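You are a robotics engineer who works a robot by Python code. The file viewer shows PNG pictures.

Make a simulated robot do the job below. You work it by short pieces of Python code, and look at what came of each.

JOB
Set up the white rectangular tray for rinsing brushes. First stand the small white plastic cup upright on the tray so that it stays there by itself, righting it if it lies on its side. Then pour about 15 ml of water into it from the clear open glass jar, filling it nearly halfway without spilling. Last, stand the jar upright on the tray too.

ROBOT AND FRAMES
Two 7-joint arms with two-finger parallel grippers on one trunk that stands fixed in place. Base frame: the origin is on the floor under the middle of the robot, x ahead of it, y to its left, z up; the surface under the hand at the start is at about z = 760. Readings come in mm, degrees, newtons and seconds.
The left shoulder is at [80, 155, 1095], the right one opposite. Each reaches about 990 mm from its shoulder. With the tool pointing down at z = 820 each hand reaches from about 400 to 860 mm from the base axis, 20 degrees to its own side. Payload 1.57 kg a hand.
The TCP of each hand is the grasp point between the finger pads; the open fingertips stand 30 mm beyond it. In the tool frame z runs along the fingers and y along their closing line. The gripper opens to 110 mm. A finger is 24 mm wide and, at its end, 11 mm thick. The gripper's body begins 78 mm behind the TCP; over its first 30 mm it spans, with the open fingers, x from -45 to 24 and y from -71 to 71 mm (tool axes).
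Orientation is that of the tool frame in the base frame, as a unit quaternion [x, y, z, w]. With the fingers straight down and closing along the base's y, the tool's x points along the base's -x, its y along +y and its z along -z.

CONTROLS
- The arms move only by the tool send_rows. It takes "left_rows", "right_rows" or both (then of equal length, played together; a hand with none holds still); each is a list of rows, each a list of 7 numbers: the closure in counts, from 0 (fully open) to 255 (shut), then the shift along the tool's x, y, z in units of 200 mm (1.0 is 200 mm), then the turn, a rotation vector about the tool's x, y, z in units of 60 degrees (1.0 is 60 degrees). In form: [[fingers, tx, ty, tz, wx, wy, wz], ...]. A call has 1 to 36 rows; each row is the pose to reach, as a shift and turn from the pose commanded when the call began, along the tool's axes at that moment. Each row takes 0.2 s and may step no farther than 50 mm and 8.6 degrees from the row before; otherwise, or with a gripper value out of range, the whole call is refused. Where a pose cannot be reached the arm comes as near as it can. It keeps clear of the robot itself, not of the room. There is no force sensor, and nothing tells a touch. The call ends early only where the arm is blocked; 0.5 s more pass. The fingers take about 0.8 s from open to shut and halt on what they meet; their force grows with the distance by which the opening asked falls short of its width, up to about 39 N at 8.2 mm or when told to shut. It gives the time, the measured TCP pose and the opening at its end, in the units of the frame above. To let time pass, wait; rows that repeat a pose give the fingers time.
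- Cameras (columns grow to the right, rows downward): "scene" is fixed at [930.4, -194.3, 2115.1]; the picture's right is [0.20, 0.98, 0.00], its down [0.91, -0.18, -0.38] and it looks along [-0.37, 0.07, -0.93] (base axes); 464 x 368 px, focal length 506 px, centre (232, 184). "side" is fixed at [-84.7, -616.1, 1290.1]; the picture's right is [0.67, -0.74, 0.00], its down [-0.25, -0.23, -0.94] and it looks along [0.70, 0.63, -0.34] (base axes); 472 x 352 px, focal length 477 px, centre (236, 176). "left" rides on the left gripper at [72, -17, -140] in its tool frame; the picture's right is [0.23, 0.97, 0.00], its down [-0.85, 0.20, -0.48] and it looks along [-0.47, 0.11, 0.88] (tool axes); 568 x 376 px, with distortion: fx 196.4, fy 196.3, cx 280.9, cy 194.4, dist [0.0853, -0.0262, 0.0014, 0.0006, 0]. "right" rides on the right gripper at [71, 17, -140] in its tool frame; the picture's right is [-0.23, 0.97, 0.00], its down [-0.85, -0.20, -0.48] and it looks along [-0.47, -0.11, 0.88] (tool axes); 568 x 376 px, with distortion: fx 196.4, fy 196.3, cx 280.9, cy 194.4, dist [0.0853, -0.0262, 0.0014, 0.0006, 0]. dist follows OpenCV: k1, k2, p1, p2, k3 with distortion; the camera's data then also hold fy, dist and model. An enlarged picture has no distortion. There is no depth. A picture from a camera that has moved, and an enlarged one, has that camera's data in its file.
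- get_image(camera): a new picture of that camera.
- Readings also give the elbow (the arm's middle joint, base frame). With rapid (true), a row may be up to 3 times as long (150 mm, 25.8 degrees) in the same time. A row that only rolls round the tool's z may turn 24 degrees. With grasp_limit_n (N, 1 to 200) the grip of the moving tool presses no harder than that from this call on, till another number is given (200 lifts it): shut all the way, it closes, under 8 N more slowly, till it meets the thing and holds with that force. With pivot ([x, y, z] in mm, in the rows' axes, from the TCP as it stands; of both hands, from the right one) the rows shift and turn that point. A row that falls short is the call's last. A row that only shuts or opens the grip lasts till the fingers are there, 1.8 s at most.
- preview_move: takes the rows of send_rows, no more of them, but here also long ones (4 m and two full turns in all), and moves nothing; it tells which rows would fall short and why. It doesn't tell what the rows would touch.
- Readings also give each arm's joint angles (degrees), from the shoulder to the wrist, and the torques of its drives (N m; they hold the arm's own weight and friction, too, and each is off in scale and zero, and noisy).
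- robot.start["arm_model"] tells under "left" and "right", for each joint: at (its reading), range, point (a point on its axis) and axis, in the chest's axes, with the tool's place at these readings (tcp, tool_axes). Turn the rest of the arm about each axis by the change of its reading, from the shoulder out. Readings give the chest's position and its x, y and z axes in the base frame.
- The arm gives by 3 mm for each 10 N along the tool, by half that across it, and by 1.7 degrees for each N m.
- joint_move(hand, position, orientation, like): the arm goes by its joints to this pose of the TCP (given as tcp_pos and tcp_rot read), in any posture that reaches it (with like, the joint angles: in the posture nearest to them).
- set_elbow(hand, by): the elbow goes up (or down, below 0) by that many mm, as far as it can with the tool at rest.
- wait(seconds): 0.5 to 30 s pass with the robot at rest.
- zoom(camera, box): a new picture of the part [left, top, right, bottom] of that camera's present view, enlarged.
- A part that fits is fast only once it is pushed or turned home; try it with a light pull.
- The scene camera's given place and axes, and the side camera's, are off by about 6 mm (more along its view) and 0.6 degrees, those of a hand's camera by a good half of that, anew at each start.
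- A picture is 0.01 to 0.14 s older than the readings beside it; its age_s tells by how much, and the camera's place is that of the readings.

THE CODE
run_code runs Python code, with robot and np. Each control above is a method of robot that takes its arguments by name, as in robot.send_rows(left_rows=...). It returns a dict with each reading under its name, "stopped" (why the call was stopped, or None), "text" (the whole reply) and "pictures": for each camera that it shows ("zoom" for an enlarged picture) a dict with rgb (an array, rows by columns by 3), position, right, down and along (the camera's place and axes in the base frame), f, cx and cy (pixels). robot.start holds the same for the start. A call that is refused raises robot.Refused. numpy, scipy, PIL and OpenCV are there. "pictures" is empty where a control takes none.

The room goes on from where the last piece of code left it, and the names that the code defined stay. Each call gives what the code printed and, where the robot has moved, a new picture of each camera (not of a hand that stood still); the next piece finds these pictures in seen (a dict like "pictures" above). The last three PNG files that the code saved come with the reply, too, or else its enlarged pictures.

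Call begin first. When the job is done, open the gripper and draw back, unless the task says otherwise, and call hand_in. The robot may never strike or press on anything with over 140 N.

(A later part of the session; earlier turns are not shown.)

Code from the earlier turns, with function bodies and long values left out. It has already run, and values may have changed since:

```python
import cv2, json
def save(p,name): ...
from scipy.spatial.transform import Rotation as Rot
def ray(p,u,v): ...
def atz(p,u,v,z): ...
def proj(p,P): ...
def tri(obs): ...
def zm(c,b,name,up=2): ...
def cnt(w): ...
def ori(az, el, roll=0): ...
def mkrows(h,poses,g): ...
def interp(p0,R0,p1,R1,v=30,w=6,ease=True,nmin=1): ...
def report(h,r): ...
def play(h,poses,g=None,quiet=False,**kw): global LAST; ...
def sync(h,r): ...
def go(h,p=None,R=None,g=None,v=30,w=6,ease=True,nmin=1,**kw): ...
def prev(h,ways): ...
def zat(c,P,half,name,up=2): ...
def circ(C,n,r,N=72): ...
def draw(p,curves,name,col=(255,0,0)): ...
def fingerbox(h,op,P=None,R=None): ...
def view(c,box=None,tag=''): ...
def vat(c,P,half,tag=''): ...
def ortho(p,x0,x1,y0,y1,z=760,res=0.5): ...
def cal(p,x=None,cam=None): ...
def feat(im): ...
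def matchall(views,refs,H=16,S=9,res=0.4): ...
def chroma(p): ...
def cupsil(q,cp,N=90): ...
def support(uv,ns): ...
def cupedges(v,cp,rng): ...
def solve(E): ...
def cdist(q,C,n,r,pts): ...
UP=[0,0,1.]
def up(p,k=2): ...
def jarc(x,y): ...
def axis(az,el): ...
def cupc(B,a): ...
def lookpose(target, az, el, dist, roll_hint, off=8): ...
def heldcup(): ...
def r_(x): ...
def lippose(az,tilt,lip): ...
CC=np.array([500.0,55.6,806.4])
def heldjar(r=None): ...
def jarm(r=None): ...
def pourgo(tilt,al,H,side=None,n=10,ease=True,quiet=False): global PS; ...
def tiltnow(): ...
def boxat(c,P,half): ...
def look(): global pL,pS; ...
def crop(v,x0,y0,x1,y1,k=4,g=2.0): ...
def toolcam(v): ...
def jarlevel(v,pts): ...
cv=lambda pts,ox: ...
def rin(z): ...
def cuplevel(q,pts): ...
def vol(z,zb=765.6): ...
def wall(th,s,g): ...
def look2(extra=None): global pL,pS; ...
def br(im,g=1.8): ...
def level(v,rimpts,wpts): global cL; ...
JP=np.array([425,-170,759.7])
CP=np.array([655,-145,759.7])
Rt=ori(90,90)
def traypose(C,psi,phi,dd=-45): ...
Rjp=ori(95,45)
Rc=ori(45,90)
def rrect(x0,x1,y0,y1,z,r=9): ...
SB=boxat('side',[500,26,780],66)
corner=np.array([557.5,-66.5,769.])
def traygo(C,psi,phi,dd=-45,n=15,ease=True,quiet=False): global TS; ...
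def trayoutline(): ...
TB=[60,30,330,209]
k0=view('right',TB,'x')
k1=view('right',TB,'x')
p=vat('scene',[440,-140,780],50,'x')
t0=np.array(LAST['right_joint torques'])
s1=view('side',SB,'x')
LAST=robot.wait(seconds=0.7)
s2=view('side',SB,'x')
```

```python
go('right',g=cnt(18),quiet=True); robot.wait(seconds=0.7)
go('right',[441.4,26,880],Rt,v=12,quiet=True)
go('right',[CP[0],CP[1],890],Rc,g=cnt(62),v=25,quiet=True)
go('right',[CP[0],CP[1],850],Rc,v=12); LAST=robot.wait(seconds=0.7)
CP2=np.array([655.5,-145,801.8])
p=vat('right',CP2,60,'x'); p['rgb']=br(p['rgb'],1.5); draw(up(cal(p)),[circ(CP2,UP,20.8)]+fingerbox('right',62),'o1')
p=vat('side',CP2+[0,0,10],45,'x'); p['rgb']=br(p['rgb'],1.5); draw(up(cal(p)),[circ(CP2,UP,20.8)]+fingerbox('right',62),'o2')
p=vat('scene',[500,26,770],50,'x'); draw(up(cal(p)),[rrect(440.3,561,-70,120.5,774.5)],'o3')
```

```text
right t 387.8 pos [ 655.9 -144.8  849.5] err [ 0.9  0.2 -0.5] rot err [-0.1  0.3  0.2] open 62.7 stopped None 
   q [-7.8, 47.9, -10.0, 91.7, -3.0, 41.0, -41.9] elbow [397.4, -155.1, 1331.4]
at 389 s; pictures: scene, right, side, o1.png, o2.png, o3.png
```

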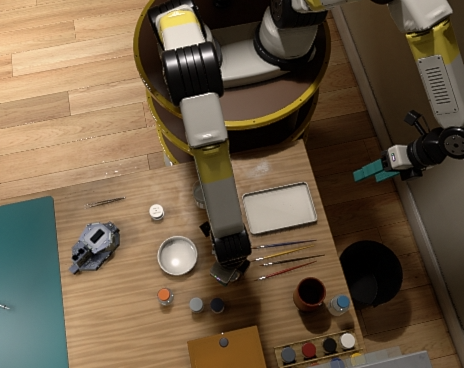

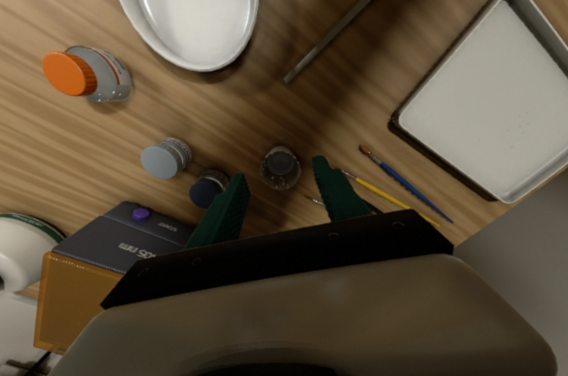

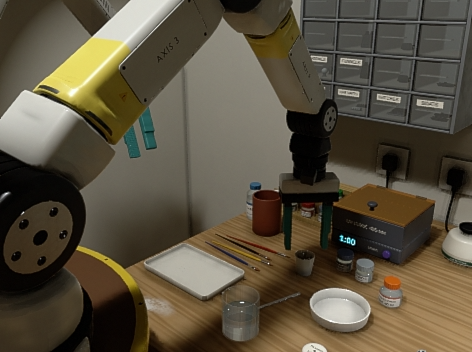

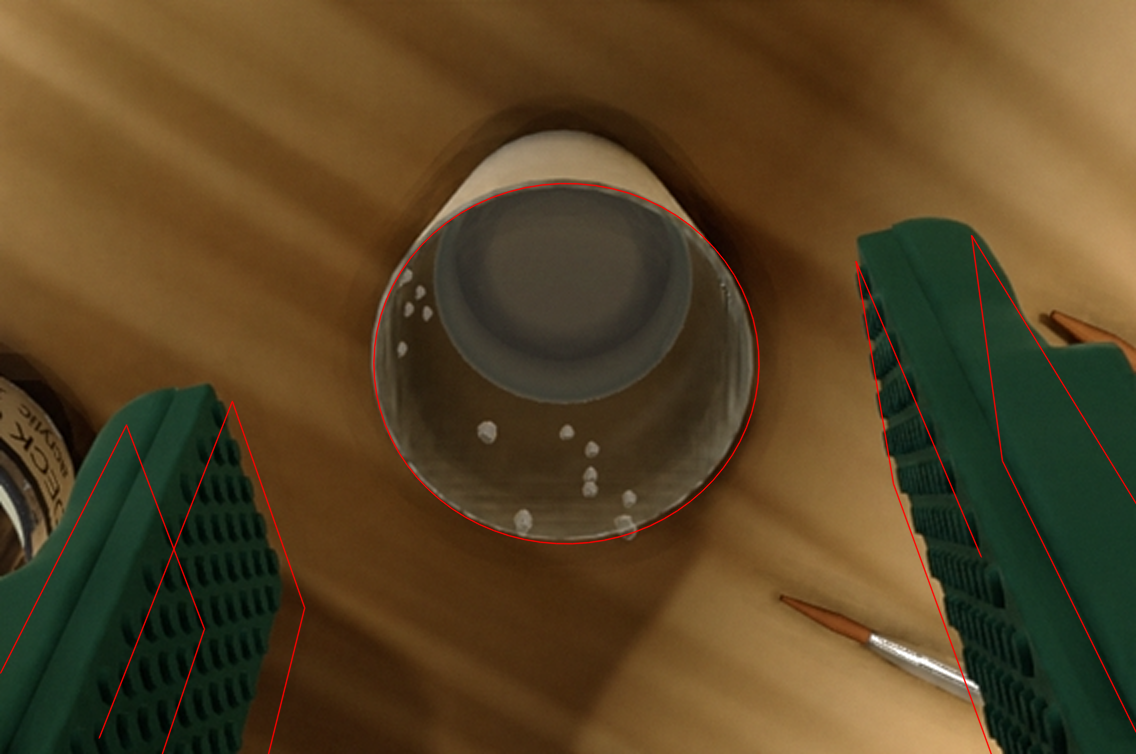

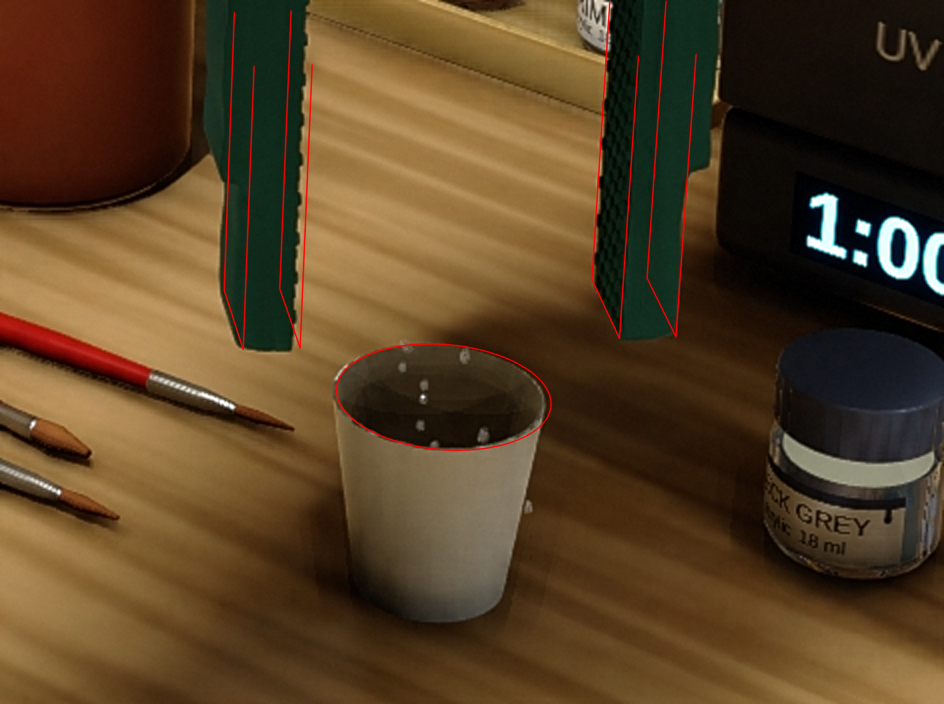

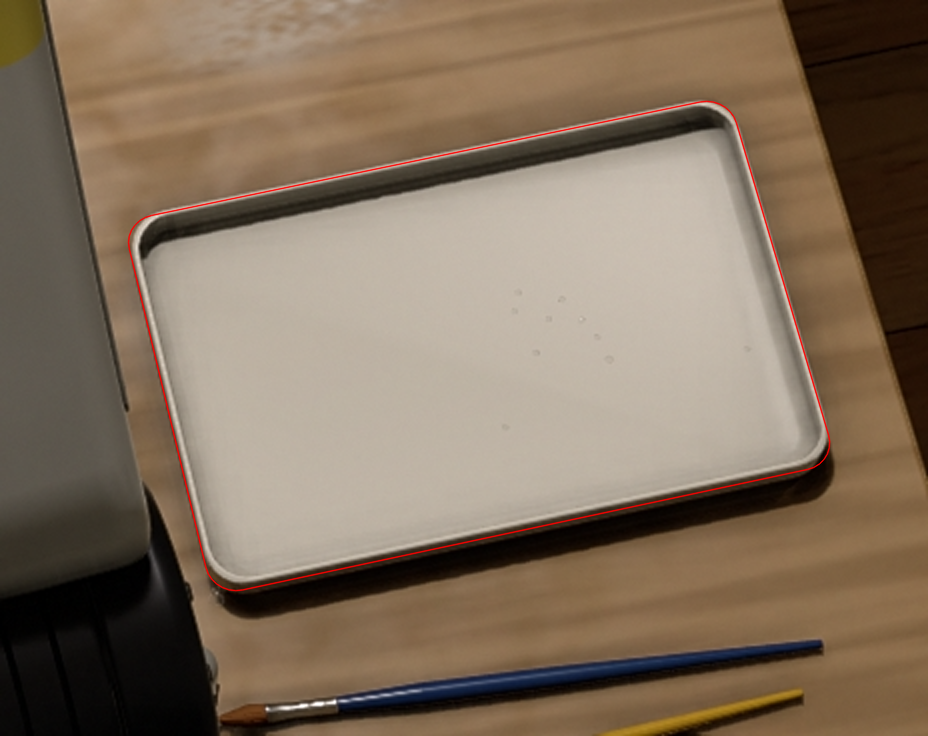

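```python
CR=np.array([654.9,-145.0,801.8]); Rk=ori(40,45); zk=Rk.apply([0,0,1]); Tk=CR-15*zk
kA=Rk.inv().apply([0,0,1]); kF=Rk.inv().apply(axis(40,0)); kM=np.array([0,0,15.]); kLip=kM+20.8*kF
AZ2=80; h2=axis(AZ2,0); JM=np.array([425,-171,830.3])
def cuppose(t,al,H):
    R=ori(AZ2,45+t); return JM+h2*al+[0,0,H]-R.apply(kLip),R
prev('right',[(Tk-zk*50+[0,0,30],Rk),(Tk,Rk),(Tk+[0,0,90],Rk),cuppose(0,20,60),cuppose(45,19,20),cuppose(55,19,10),cuppose(75,19,10),cuppose(0,20,60)])
go('right',[CP[0],CP[1],885],Rc,v=15,quiet=True)
go('right',Tk-zk*45+[0,0,25],Rk,v=15,w=5,quiet=True)
go('right',Tk-zk*40,Rk,v=10); LAST=robot.wait(seconds=0.5)
p=vat('right',CR,65,'x'); p['rgb']=br(p['rgb'],1.5); draw(up(cal(p)),[circ(CR,UP,20.8)]+fingerbox('right',62),'o1')
p=vat('scene',CR,39,'x'); p['rgb']=br(p['rgb'],1.3); draw(up(cal(p)),[circ(CR,UP,20.8)]+fingerbox('right',62),'o2')
```

```text
every row is in reach
right t 394.9 pos [ 625.2 -168.3  841.6] err [0.1 1.7 0.9] rot err [-0.2  0.1  0.1] open 62.7 stopped None 
   q [53.8, 54.0, 44.7, 120.3, 4.6, -5.9, -78.0] elbow [301.9, -437.9, 1261.8]
at 395 s; pictures: scene, right, side, o1.png, o2.png
```

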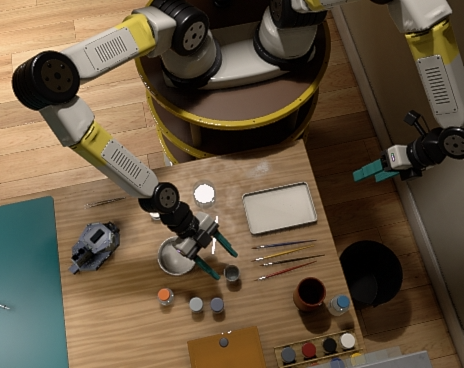

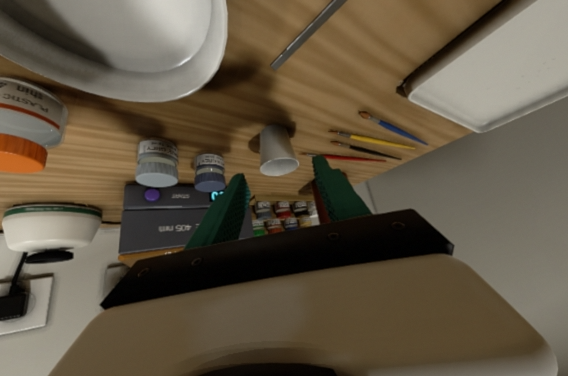

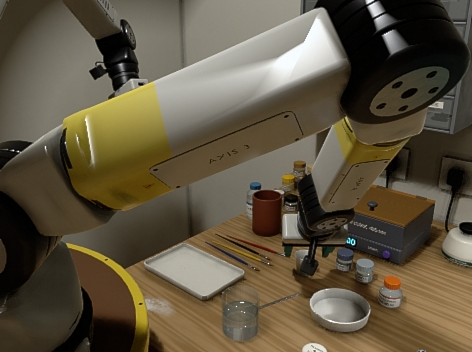

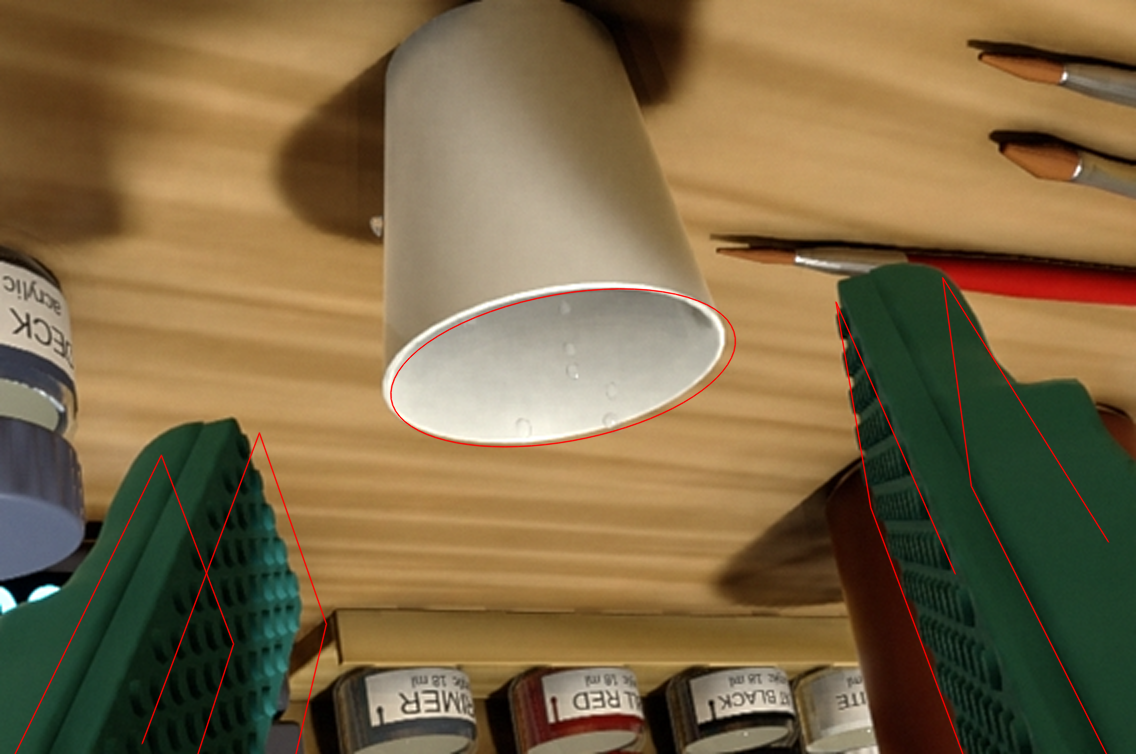

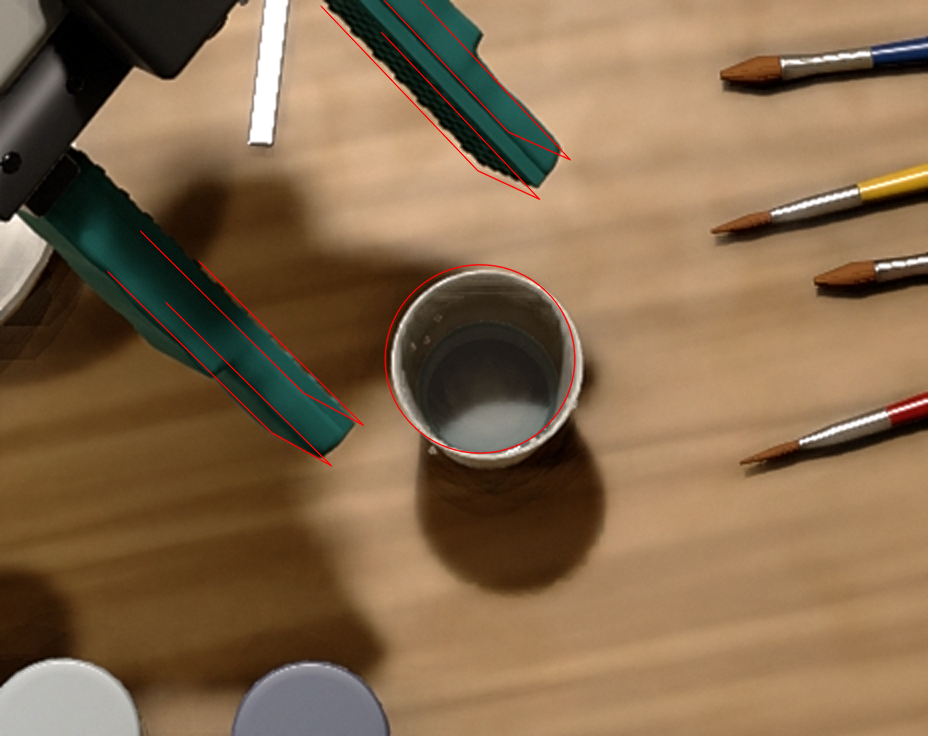

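```python
Tk2=Tk+axis(40,0)*1.5
go('right',Tk2,Rk,g=cnt(54),v=8,quiet=True); robot.wait(seconds=0.5)
go('right',g=255,grasp_limit_n=5,quiet=True); LAST=robot.wait(seconds=1.0); report('right',LAST)
CB=[215,130,345,216]; c0=view('right',CB,'x')
go('right',Tk2+[0,0,100],Rk,v=8); LAST=robot.wait(seconds=0.7)
c1=view('right',CB,'x')
save(br(np.hstack([c0['rgb'],c1['rgb']]),1.6),'o1.png')
def heldcup2():
    P=np.array(LAST['right_tcp_pos']);R=Rot.from_quat(LAST['right_tcp_rot']); M=P+R.apply(kM);A=R.apply(kA); return [circ(M,A,20.8),circ(M-42*A,A,14.6)]
p=vat('scene',CR+[0,0,100],39,'x'); p['rgb']=br(p['rgb'],1.3); draw(up(cal(p)),heldcup2(),'o2')
```

```text
right t 401.4 pos [ 648.4 -150.4  812. ] err [ 0.5  0.5 -0.4] rot err [-0.1  0.1  0.1] open 39.5 stopped None 
   q [48.7, 58.5, 42.0, 115.9, 4.3, -7.7, -77.7] elbow [328.4, -426.7, 1234.3]
right t 405.5 pos [ 648.1 -149.4  912.1] err [ 0.2  1.5 -0.3] rot err [-0.1  0.1  0.1] open 39.5 stopped None 
   q [49.3, 44.5, 45.9, 118.6, 8.3, 0.2, -71.7] elbow [292.5, -397.7, 1319.4]
at 406 s; pictures: scene, right, side, o1.png, o2.png
```

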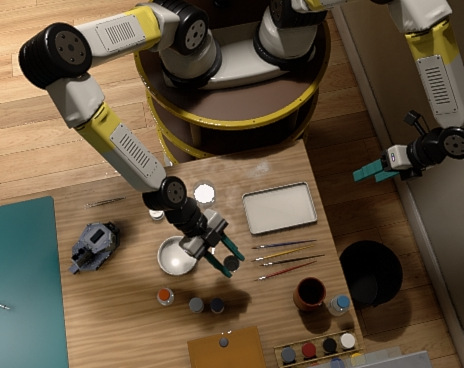

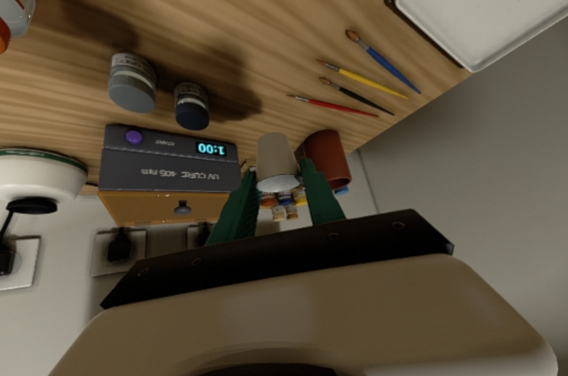

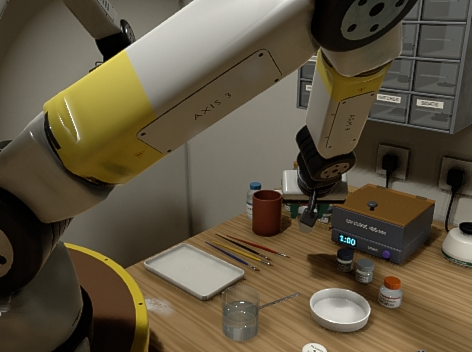

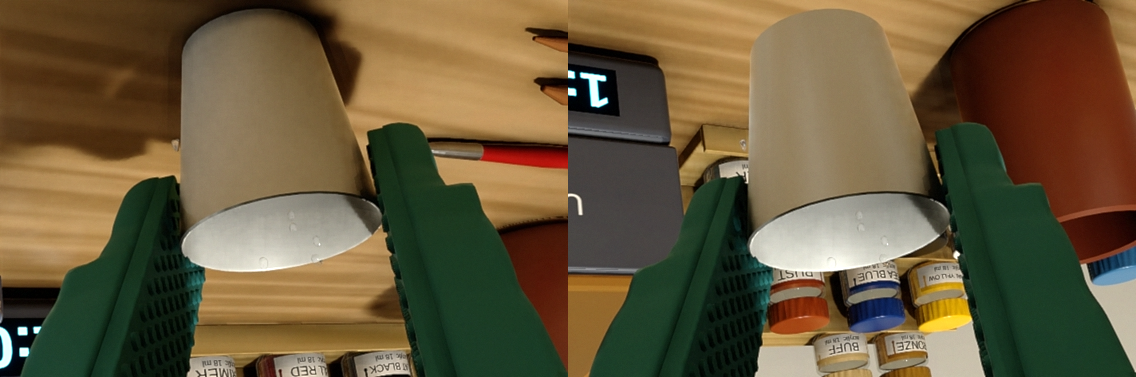

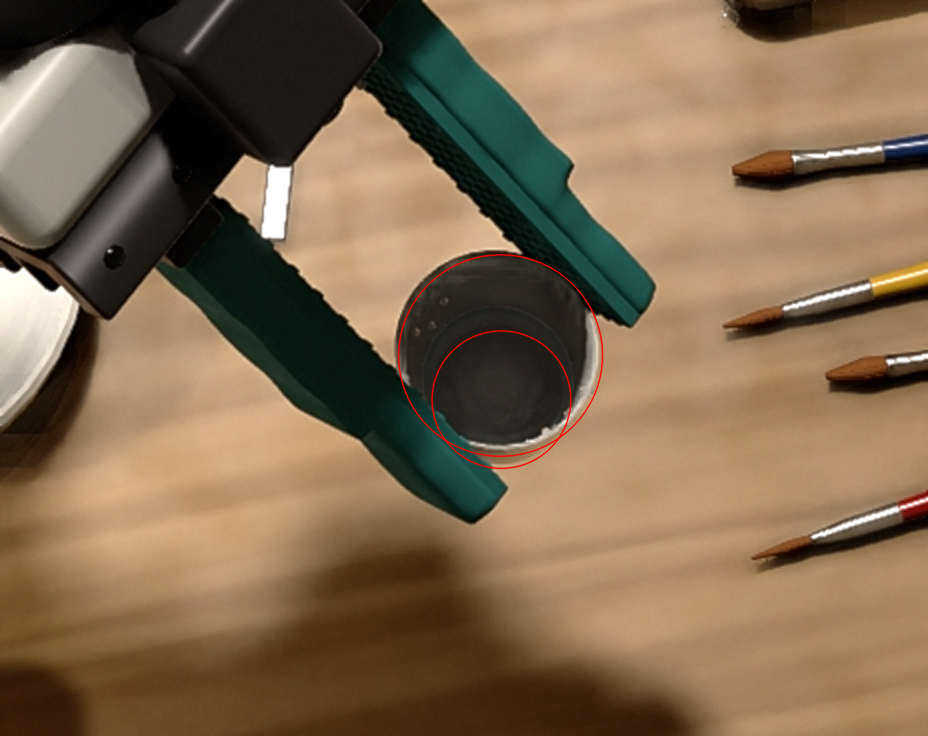

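```python
KS=np.array([0,20,65.])
def cupgo(t,al,H,n=12,quiet=False):
    global KS
    t1=np.array([t,al,H],float); s=np.arange(1,n+1)/n; s=s*s*(3-2*s)
    poses=[cuppose(*(KS+(t1-KS)*k)) for k in s]; KS=t1; return play('right',poses,quiet=quiet)
go('right',*cuppose(*KS),v=12,w=3)
cupgo(45,18,17,n=20); LAST=robot.wait(seconds=1)
p=vat('side',JM,45,'x'); p['rgb']=br(p['rgb'],1.5); draw(up(cal(p)),heldcup2()+[circ(JM,UP,32.2)],'o1')
p=vat('right',JM,75,'x'); p['rgb']=br(p['rgb'],1.5); draw(up(cal(p)),heldcup2()+[circ(JM,UP,32.2)],'o2')
p=vat('left',JM,47,'x'); p['rgb']=br(p['rgb'],1.5); draw(up(cal(p)),heldcup2()+[circ(JM,UP,32.2)],'o3')
```

```text
right t 412.4 pos [ 422.6 -183.7  906.6] err [-0.4 -1.5  0.7] rot err [ 0.1 -0.   0.5] open 39.5 stopped None 
   q [80.6, 44.7, 59.2, 132.9, -4.8, 31.1, -103.6] elbow [161.1, -471.5, 1312.1]
right t 416.5 pos [ 426.1 -168.1  877.3] err [ 0.5 -0.3  0.3] rot err [-0.1  0.1 -0.1] open 39.5 stopped None 
   q [11.1, 23.8, 11.1, 137.3, -36.8, 23.2, -46.4] elbow [269.9, -239.4, 1430.2]
at 418 s; pictures: scene, right, side, o1.png, o2.png, o3.png
```

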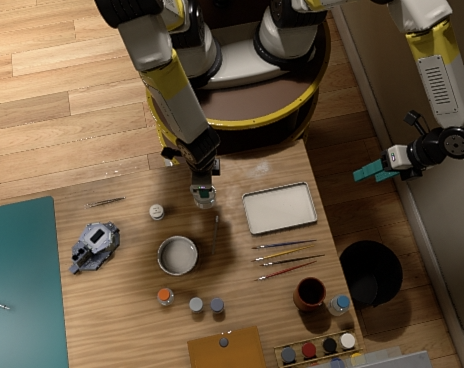

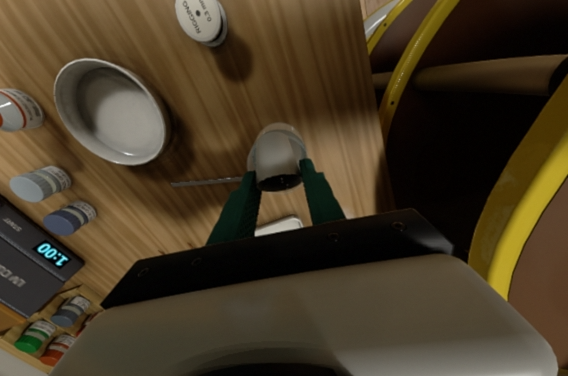

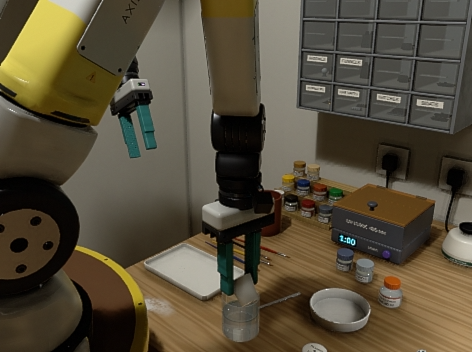

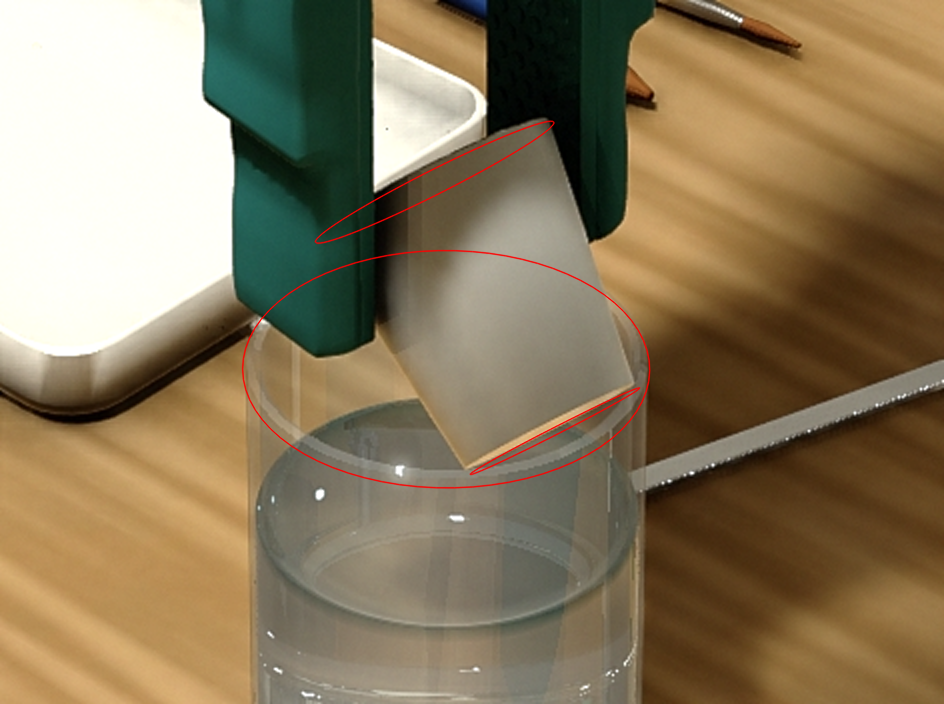

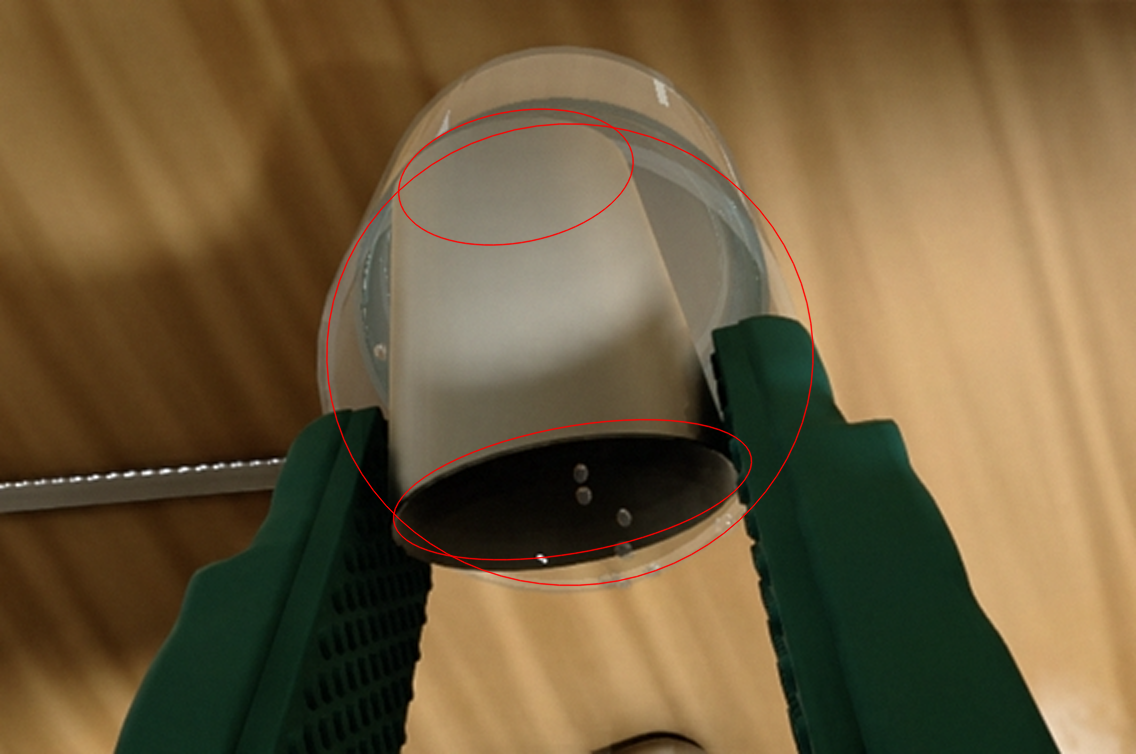

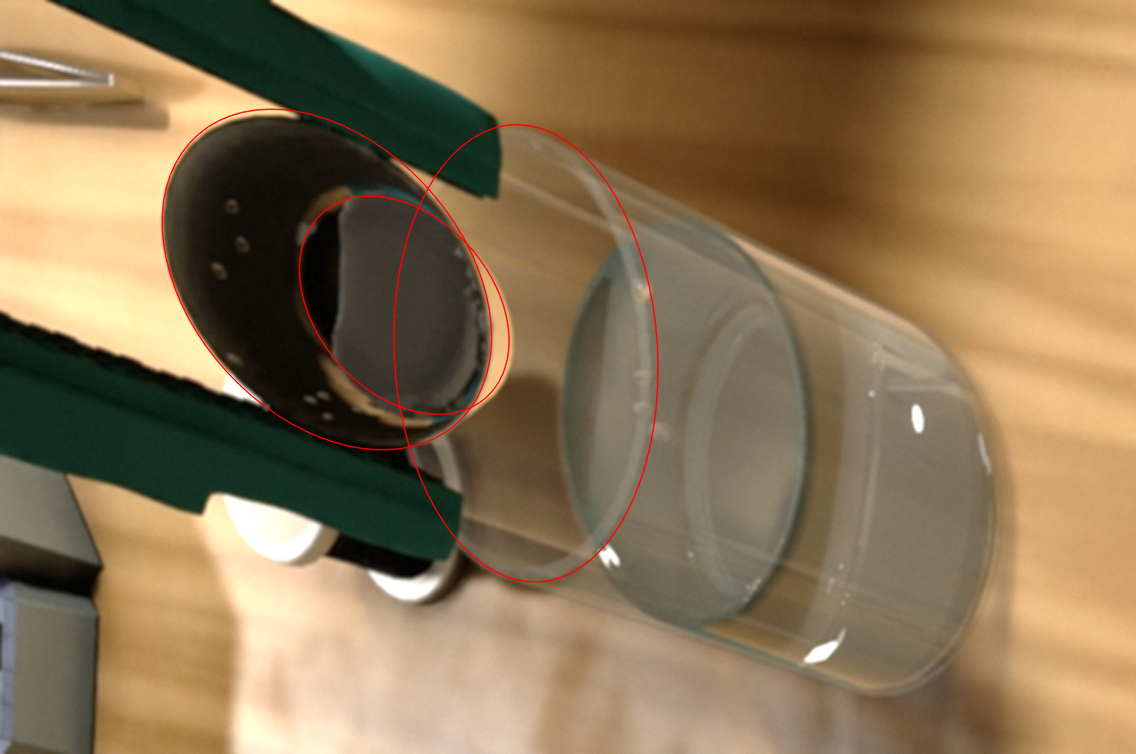

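```python
BL2=boxat('left',JM,47); BS2=boxat('side',JM+[0,0,-20],50)
cupgo(54,20,12.5,n=10,quiet=True); LAST=robot.wait(seconds=0.7); f0=view('left',BL2,'x')
cupgo(59,20,10.5,n=12,quiet=True); f1=view('left',BL2,'x'); LAST=robot.wait(seconds=0.7)
cupgo(63,20,9,n=12); f2=view('left',BL2,'x'); LAST=robot.wait(seconds=1.0); f3=view('left',BL2,'x')
save(br(np.vstack([np.hstack([f0['rgb'],f1['rgb']]),np.hstack([f2['rgb'],f3['rgb']])]),1.5),'o1.png')
p=view('side',BS2,'x'); save(br(up(p)['rgb'],1.5),'o2.png')
```

```text
right t 427.7 pos [ 427.5 -155.7  872.3] err [-0.1  0.3  0.2] rot err [-0.3 -0.1  0.1] open 39.5 stopped None 
   q [-10.6, 30.0, 1.4, 133.6, -49.0, 36.2, -23.0] elbow [303.1, -163.8, 1414.9]
at 430 s; pictures: scene, right, side, o1.png, o2.png
```

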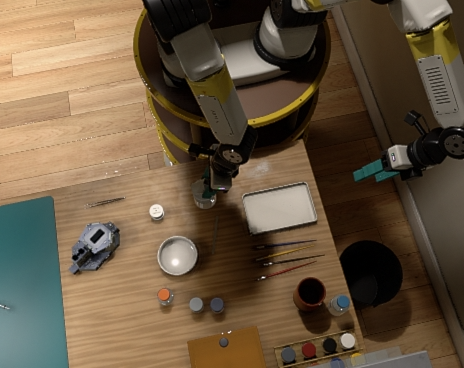

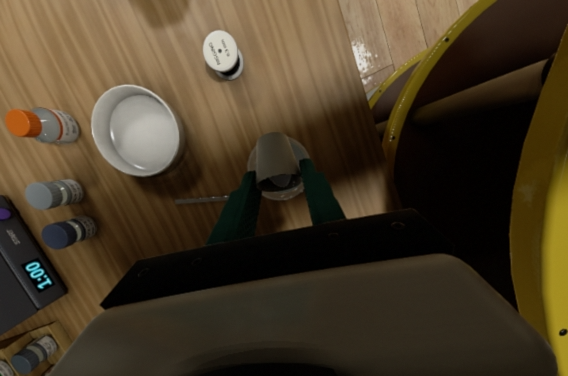

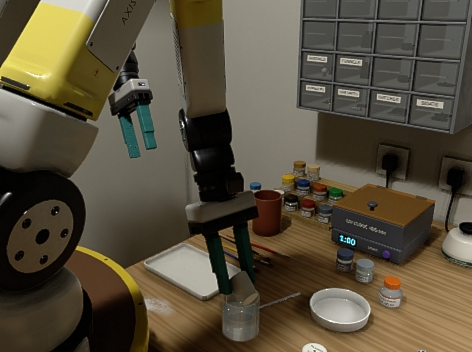

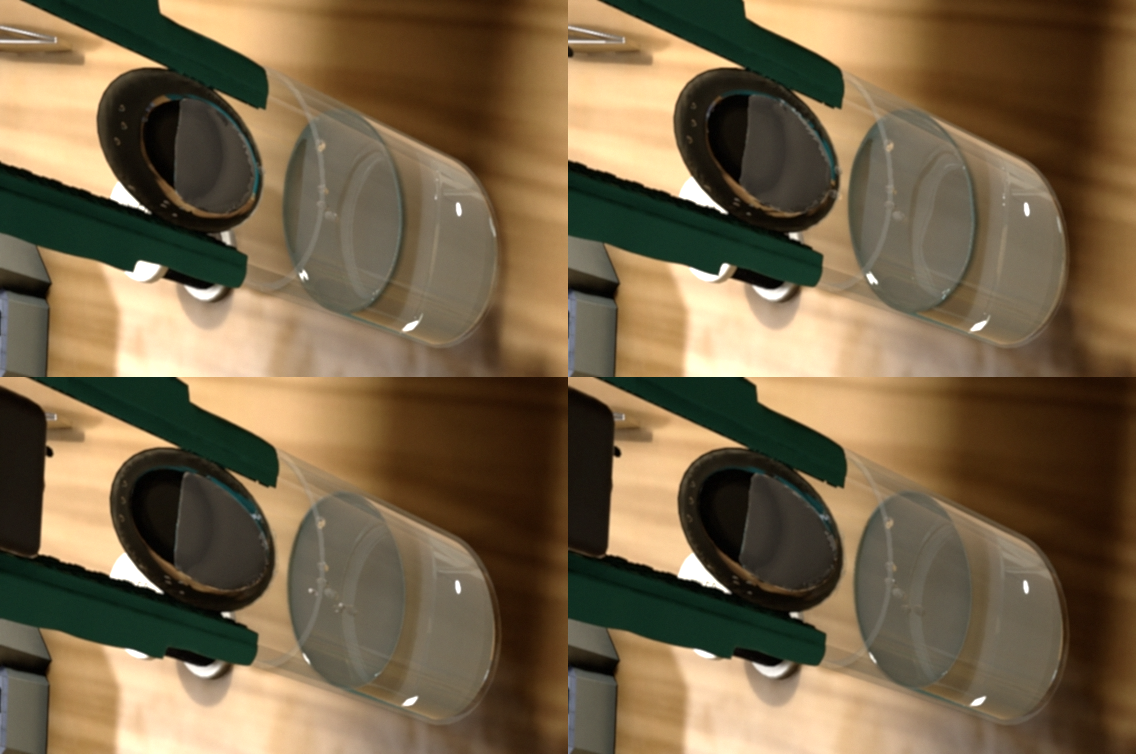

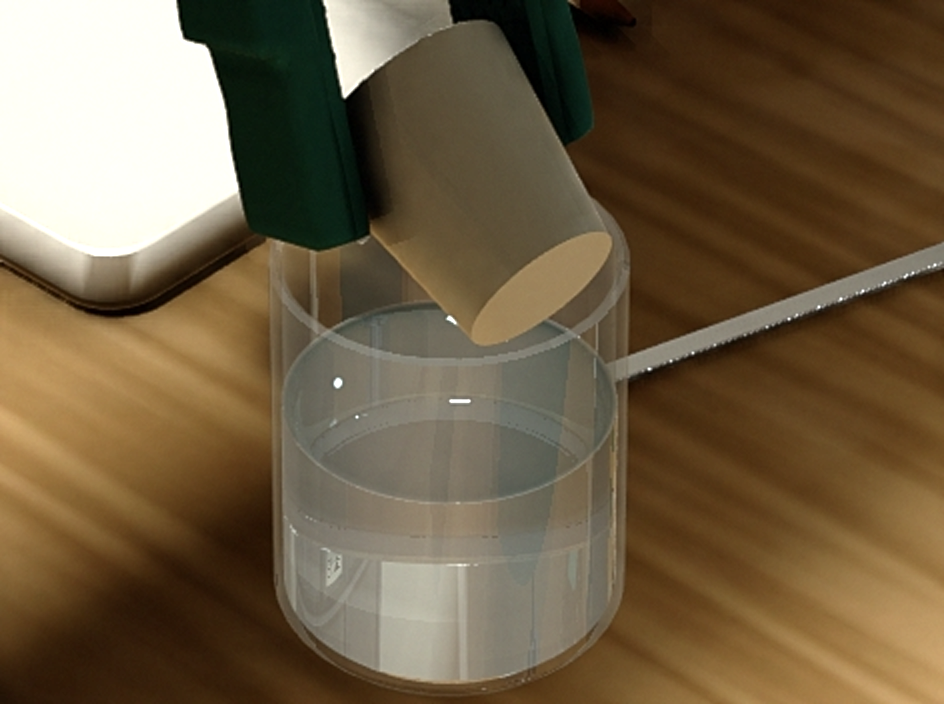

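```python
cupgo(69,19.5,7.5,n=20,quiet=True); f0=view('side',BS2,'x'); LAST=robot.wait(seconds=0.7)
cupgo(76,19,6.5,n=20,quiet=True); f1=view('side',BS2,'x'); LAST=robot.wait(seconds=0.7)
cupgo(86,16,6.5,n=20); f2=view('side',BS2,'x'); LAST=robot.wait(seconds=3.0); f3=view('side',BS2,'x')
save(br(np.vstack([np.hstack([f0['rgb'],f1['rgb']]),np.hstack([f2['rgb'],f3['rgb']])]),1.5),'o1.png')
p=view('left',BL2,'x'); save(br(up(p)['rgb'],1.5),'o2.png')
```

```text
right t 445.0 pos [ 428.8 -146.7  869.3] err [-0.4  0.3  0.4] rot err [0.  0.  0.1] open 39.5 stopped None 
   q [-24.4, 42.1, -2.0, 125.4, -50.4, 56.1, -11.3] elbow [344.5, -75.8, 1378.3]
at 449 s; pictures: scene, right, side, o1.png, o2.png
```

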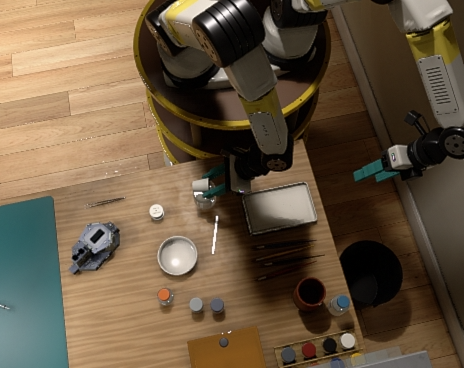

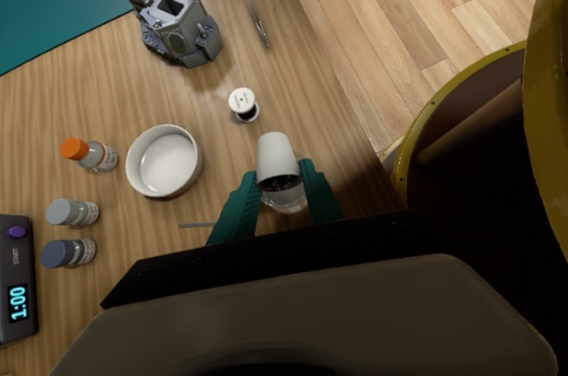

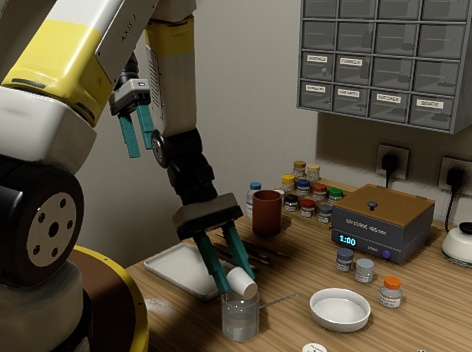

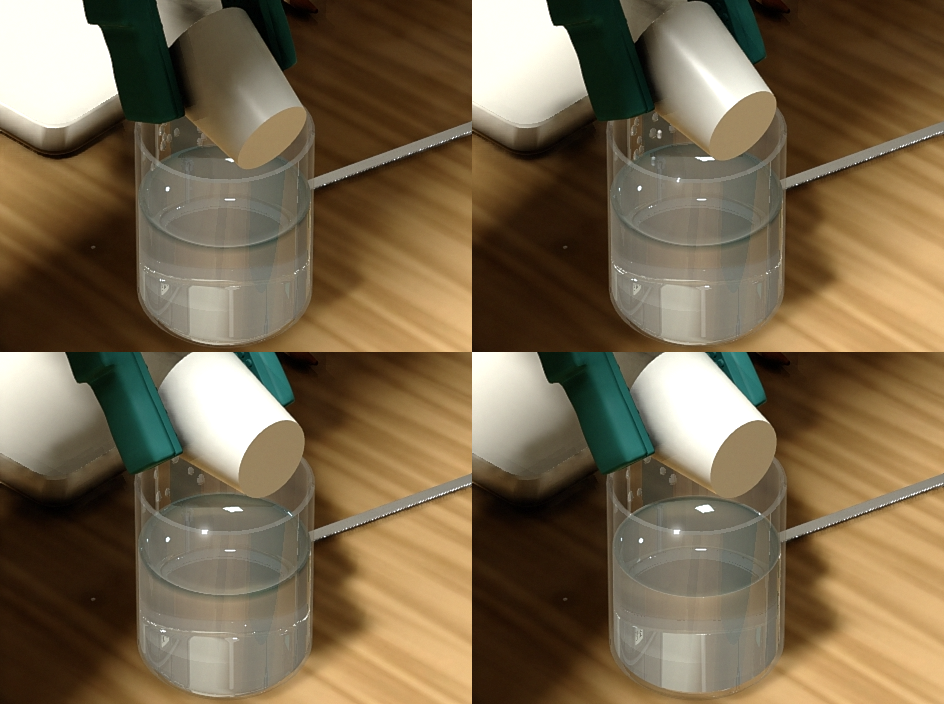

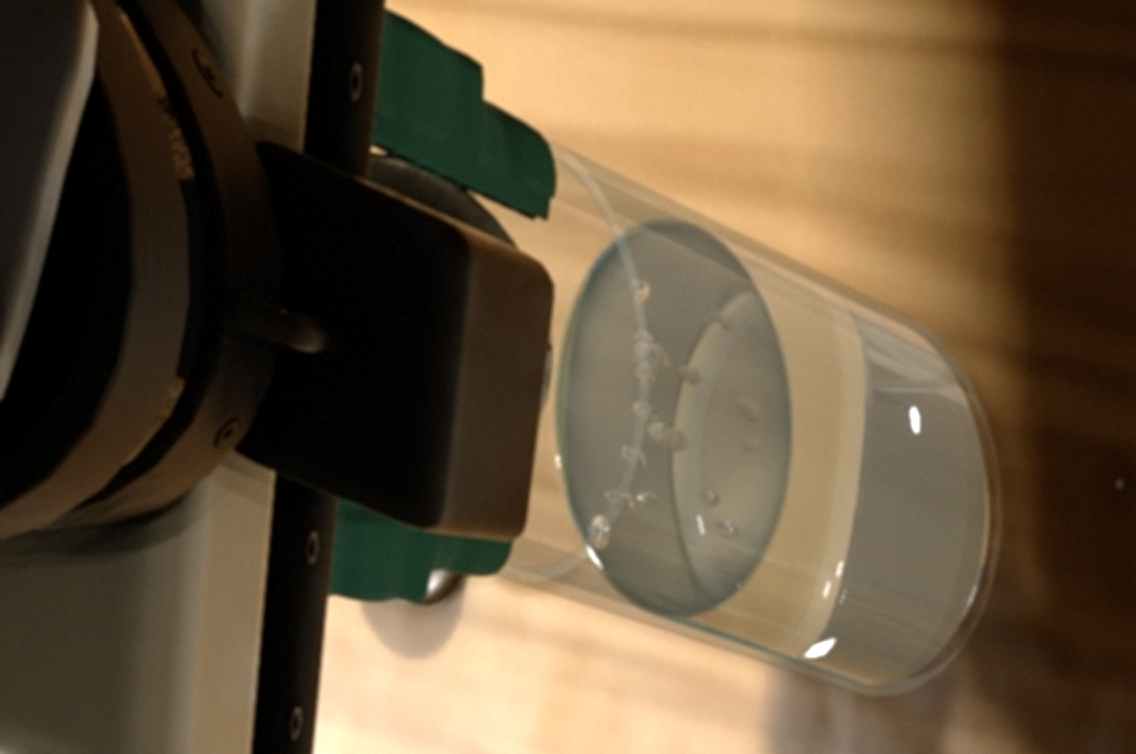

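```python
cupgo(70,19,15,n=8,quiet=True); cupgo(30,20,50,n=12,quiet=True)
Rp2=ori(55,45); CT=np.array([499.5,56,806.3]); Tp2=CT-Rp2.apply(kM)
go('right',Tp2+[0,-40,80],Rp2,v=15,w=4)
go('right',Tp2+[0,0,25],Rp2,v=10,quiet=True)
go('right',Tp2+[0,0,5],Rp2,v=6); LAST=robot.wait(seconds=0.5)
ims=[view('right',CB,'x')['rgb']]
for dz in (2,0.3,-1.2):
    go('right',Tp2+[0,0,dz],Rp2,nmin=3); LAST=robot.wait(seconds=0.5); ims.append(view('right',CB,'x')['rgb'])
for im in ims:
    g=im.astype(float).mean(2)[:,270:300].mean(1); print(np.argmax(np.gradient(g)[170:230])+170,np.argmin(np.gradient(g)[240:300])+240)
save(br(np.hstack([im[:,140:440] for im in ims]),1.6),'o1.png')
p=vat('left',CT+[0,0,-20],47,'x'); p['rgb']=br(p['rgb'],1.3); draw(up(cal(p)),heldcup2(),'o2')
```

```text
right t 457.9 pos [492.2   7.3 897.4] err [-1.2 -0.   0.5] rot err [0.  0.2 0.1] open 39.5 stopped None 
   q [40.6, 45.1, 50.3, 142.6, 7.4, -19.3, -72.1] elbow [324.2, -362.1, 1323.2]
right t 461.7 pos [492.5  45.8 821.5] err [-0.9 -1.5 -0.4] rot err [-0.   0.1  0. ] open 39.5 stopped None 
   q [31.2, 59.3, 42.5, 139.2, 5.4, -31.3, -75.2] elbow [393.6, -343.9, 1243.1]
right t 463.1 pos [491.8  47.  817.4] err [-1.6 -0.3 -1.5] rot err [-0.   0.1  0. ] open 39.5 stopped None 
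   q [31.2, 59.8, 42.2, 139.2, 5.1, -31.6, -75.3] elbow [395.7, -341.9, 1239.8]
right t 465.6 pos [492.6  48.  817.9] err [-0.8  0.7  0.7] rot err [-0.   0.1  0. ] open 39.5 stopped None 
   q [31.1, 59.9, 42.1, 139.0, 5.0, -31.6, -75.3] elbow [396.2, -343.9, 1238.9]
right t 467.8 pos [492.8  48.  815.4] err [-0.6  0.7 -0.3] rot err [-0.   0.1  0. ] open 39.5 stopped None 
   q [31.0, 60.2, 41.9, 138.8, 4.9, -31.7, -75.3] elbow [396.1, -341.1, 1234.0]
193 269
193 269
193 269
193 269
at 469 s; pictures: scene, right, side, o1.png, o2.png
```

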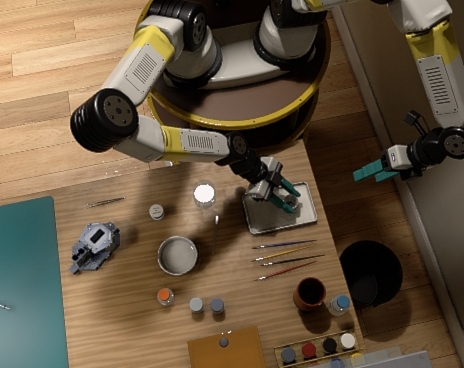

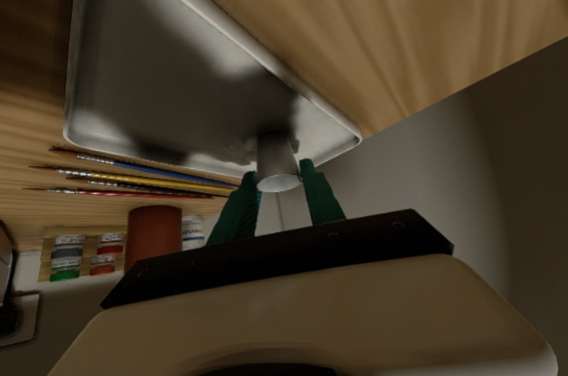

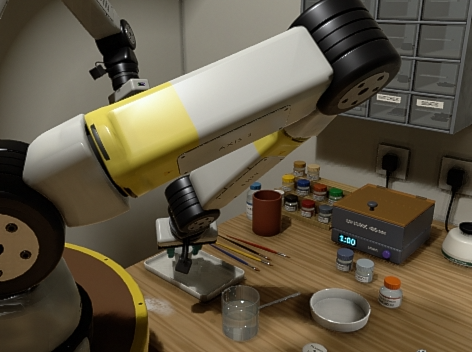

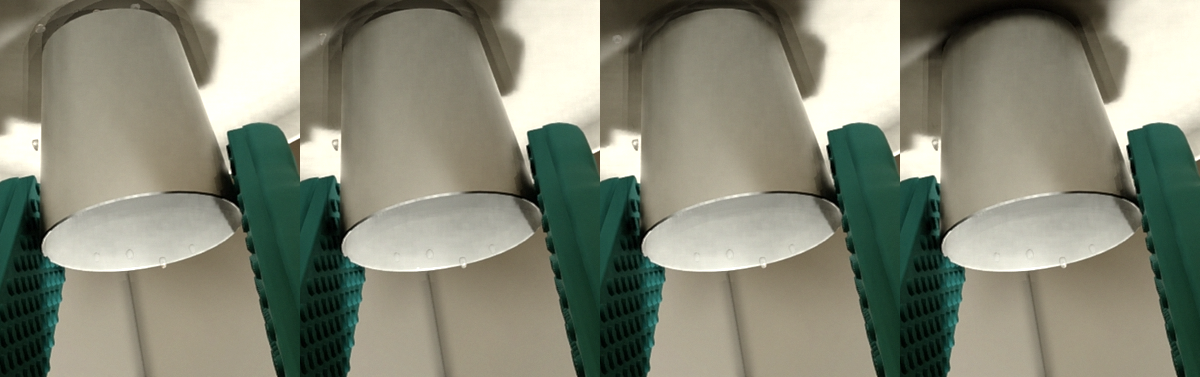

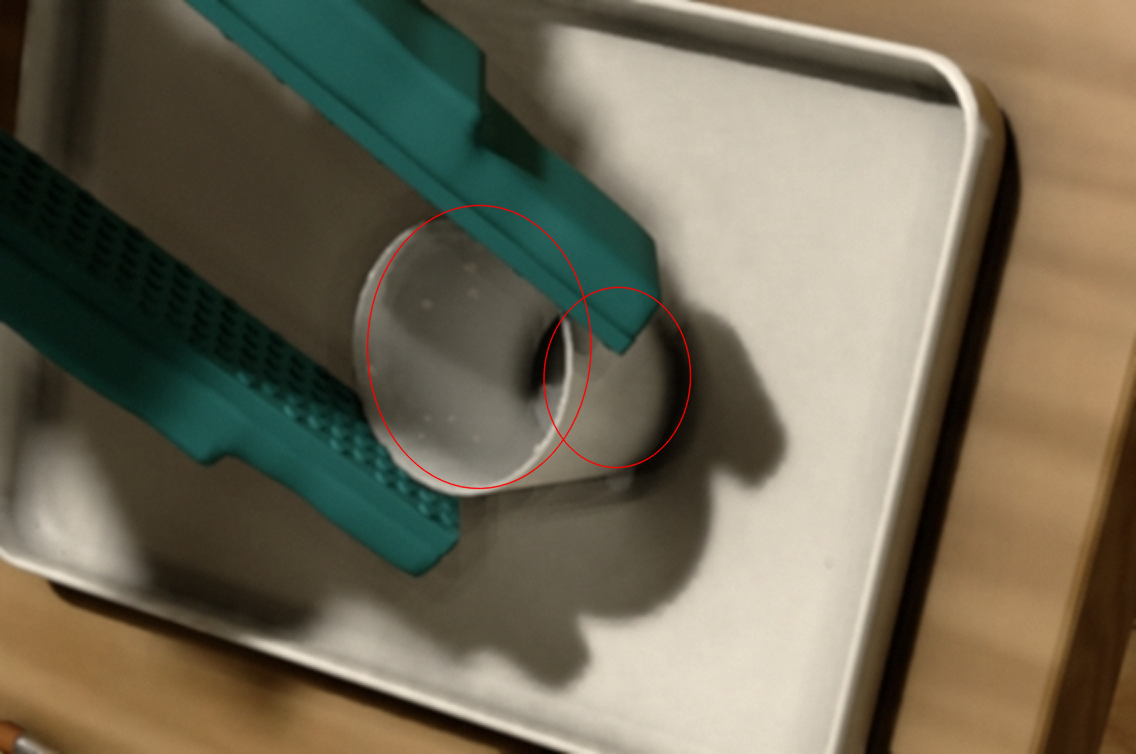

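```python
go('right',Tp2+[0,0,-1.7],Rp2,nmin=2,quiet=True)
go('right',g=cnt(48),quiet=True); go('right',g=cnt(66),quiet=True); robot.wait(seconds=0.5)
z2=Rp2.apply([0,0,1])
go('right',Tp2-z2*45+[0,0,20],Rp2,v=12,quiet=True); robot.wait(seconds=0.5)
cR=vat('right',CT+[0,0,-15],48,'x')
go('right',[470,-60,930],Rp2,v=15,quiet=True)
zz=Rjp.apply([0,0,1]); Tj=np.array([425.3,-171,802.7])
go('right',Tj-zz*80+[0,0,50],Rjp,g=cnt(96),v=15,w=4,quiet=True)
go('right',Tj-zz*70,Rjp,v=12); LAST=robot.wait(seconds=1.0)
cS=vat('side',CT+[0,0,-15],39,'x'); cC=vat('scene',CT+[0,0,-15],39,'x'); cLf=vat('left',CT+[0,0,-15],47,'x')
ims=[]
for v in (cR,cS,cC,cLf):
    q=up(cal(v)); im=br(q['rgb'],1.3); uv=proj(q,circ(CC,UP,20.8)); cv2.polylines(im,[np.round((uv-.5)*16).astype(np.int32)],False,(255,0,0),1,cv2.LINE_AA,4)
    ims.append(cv2.getRectSubPix(im,(520,420),tuple(uv.mean(0))))
save(np.vstack([np.hstack(ims[:2]),np.hstack(ims[2:])]),'o1.png')
p=vat('right',JP+[0,0,35],85,'x'); p['rgb']=br(p['rgb'],1.4); draw(up(cal(p)),jarc(425.3,-171),'o2')
p=vat('side',JP+[0,0,35],55,'x'); p['rgb']=br(p['rgb'],1.4); draw(up(cal(p)),jarc(425.3,-171),'o3')
```

```text
right t 483.3 pos [ 430.8 -219.   851. ] err [ 1.2  1.3 -1.2] rot err [ 0.1 -0.1 -0. ] open 96.5 stopped None 
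   q [78.1, 58.5, 57.9, 120.3, -23.8, 46.6, -102.4] elbow [182.0, -507.8, 1229.2]
at 484 s; pictures: scene, right, side, o1.png, o2.png, o3.png
```

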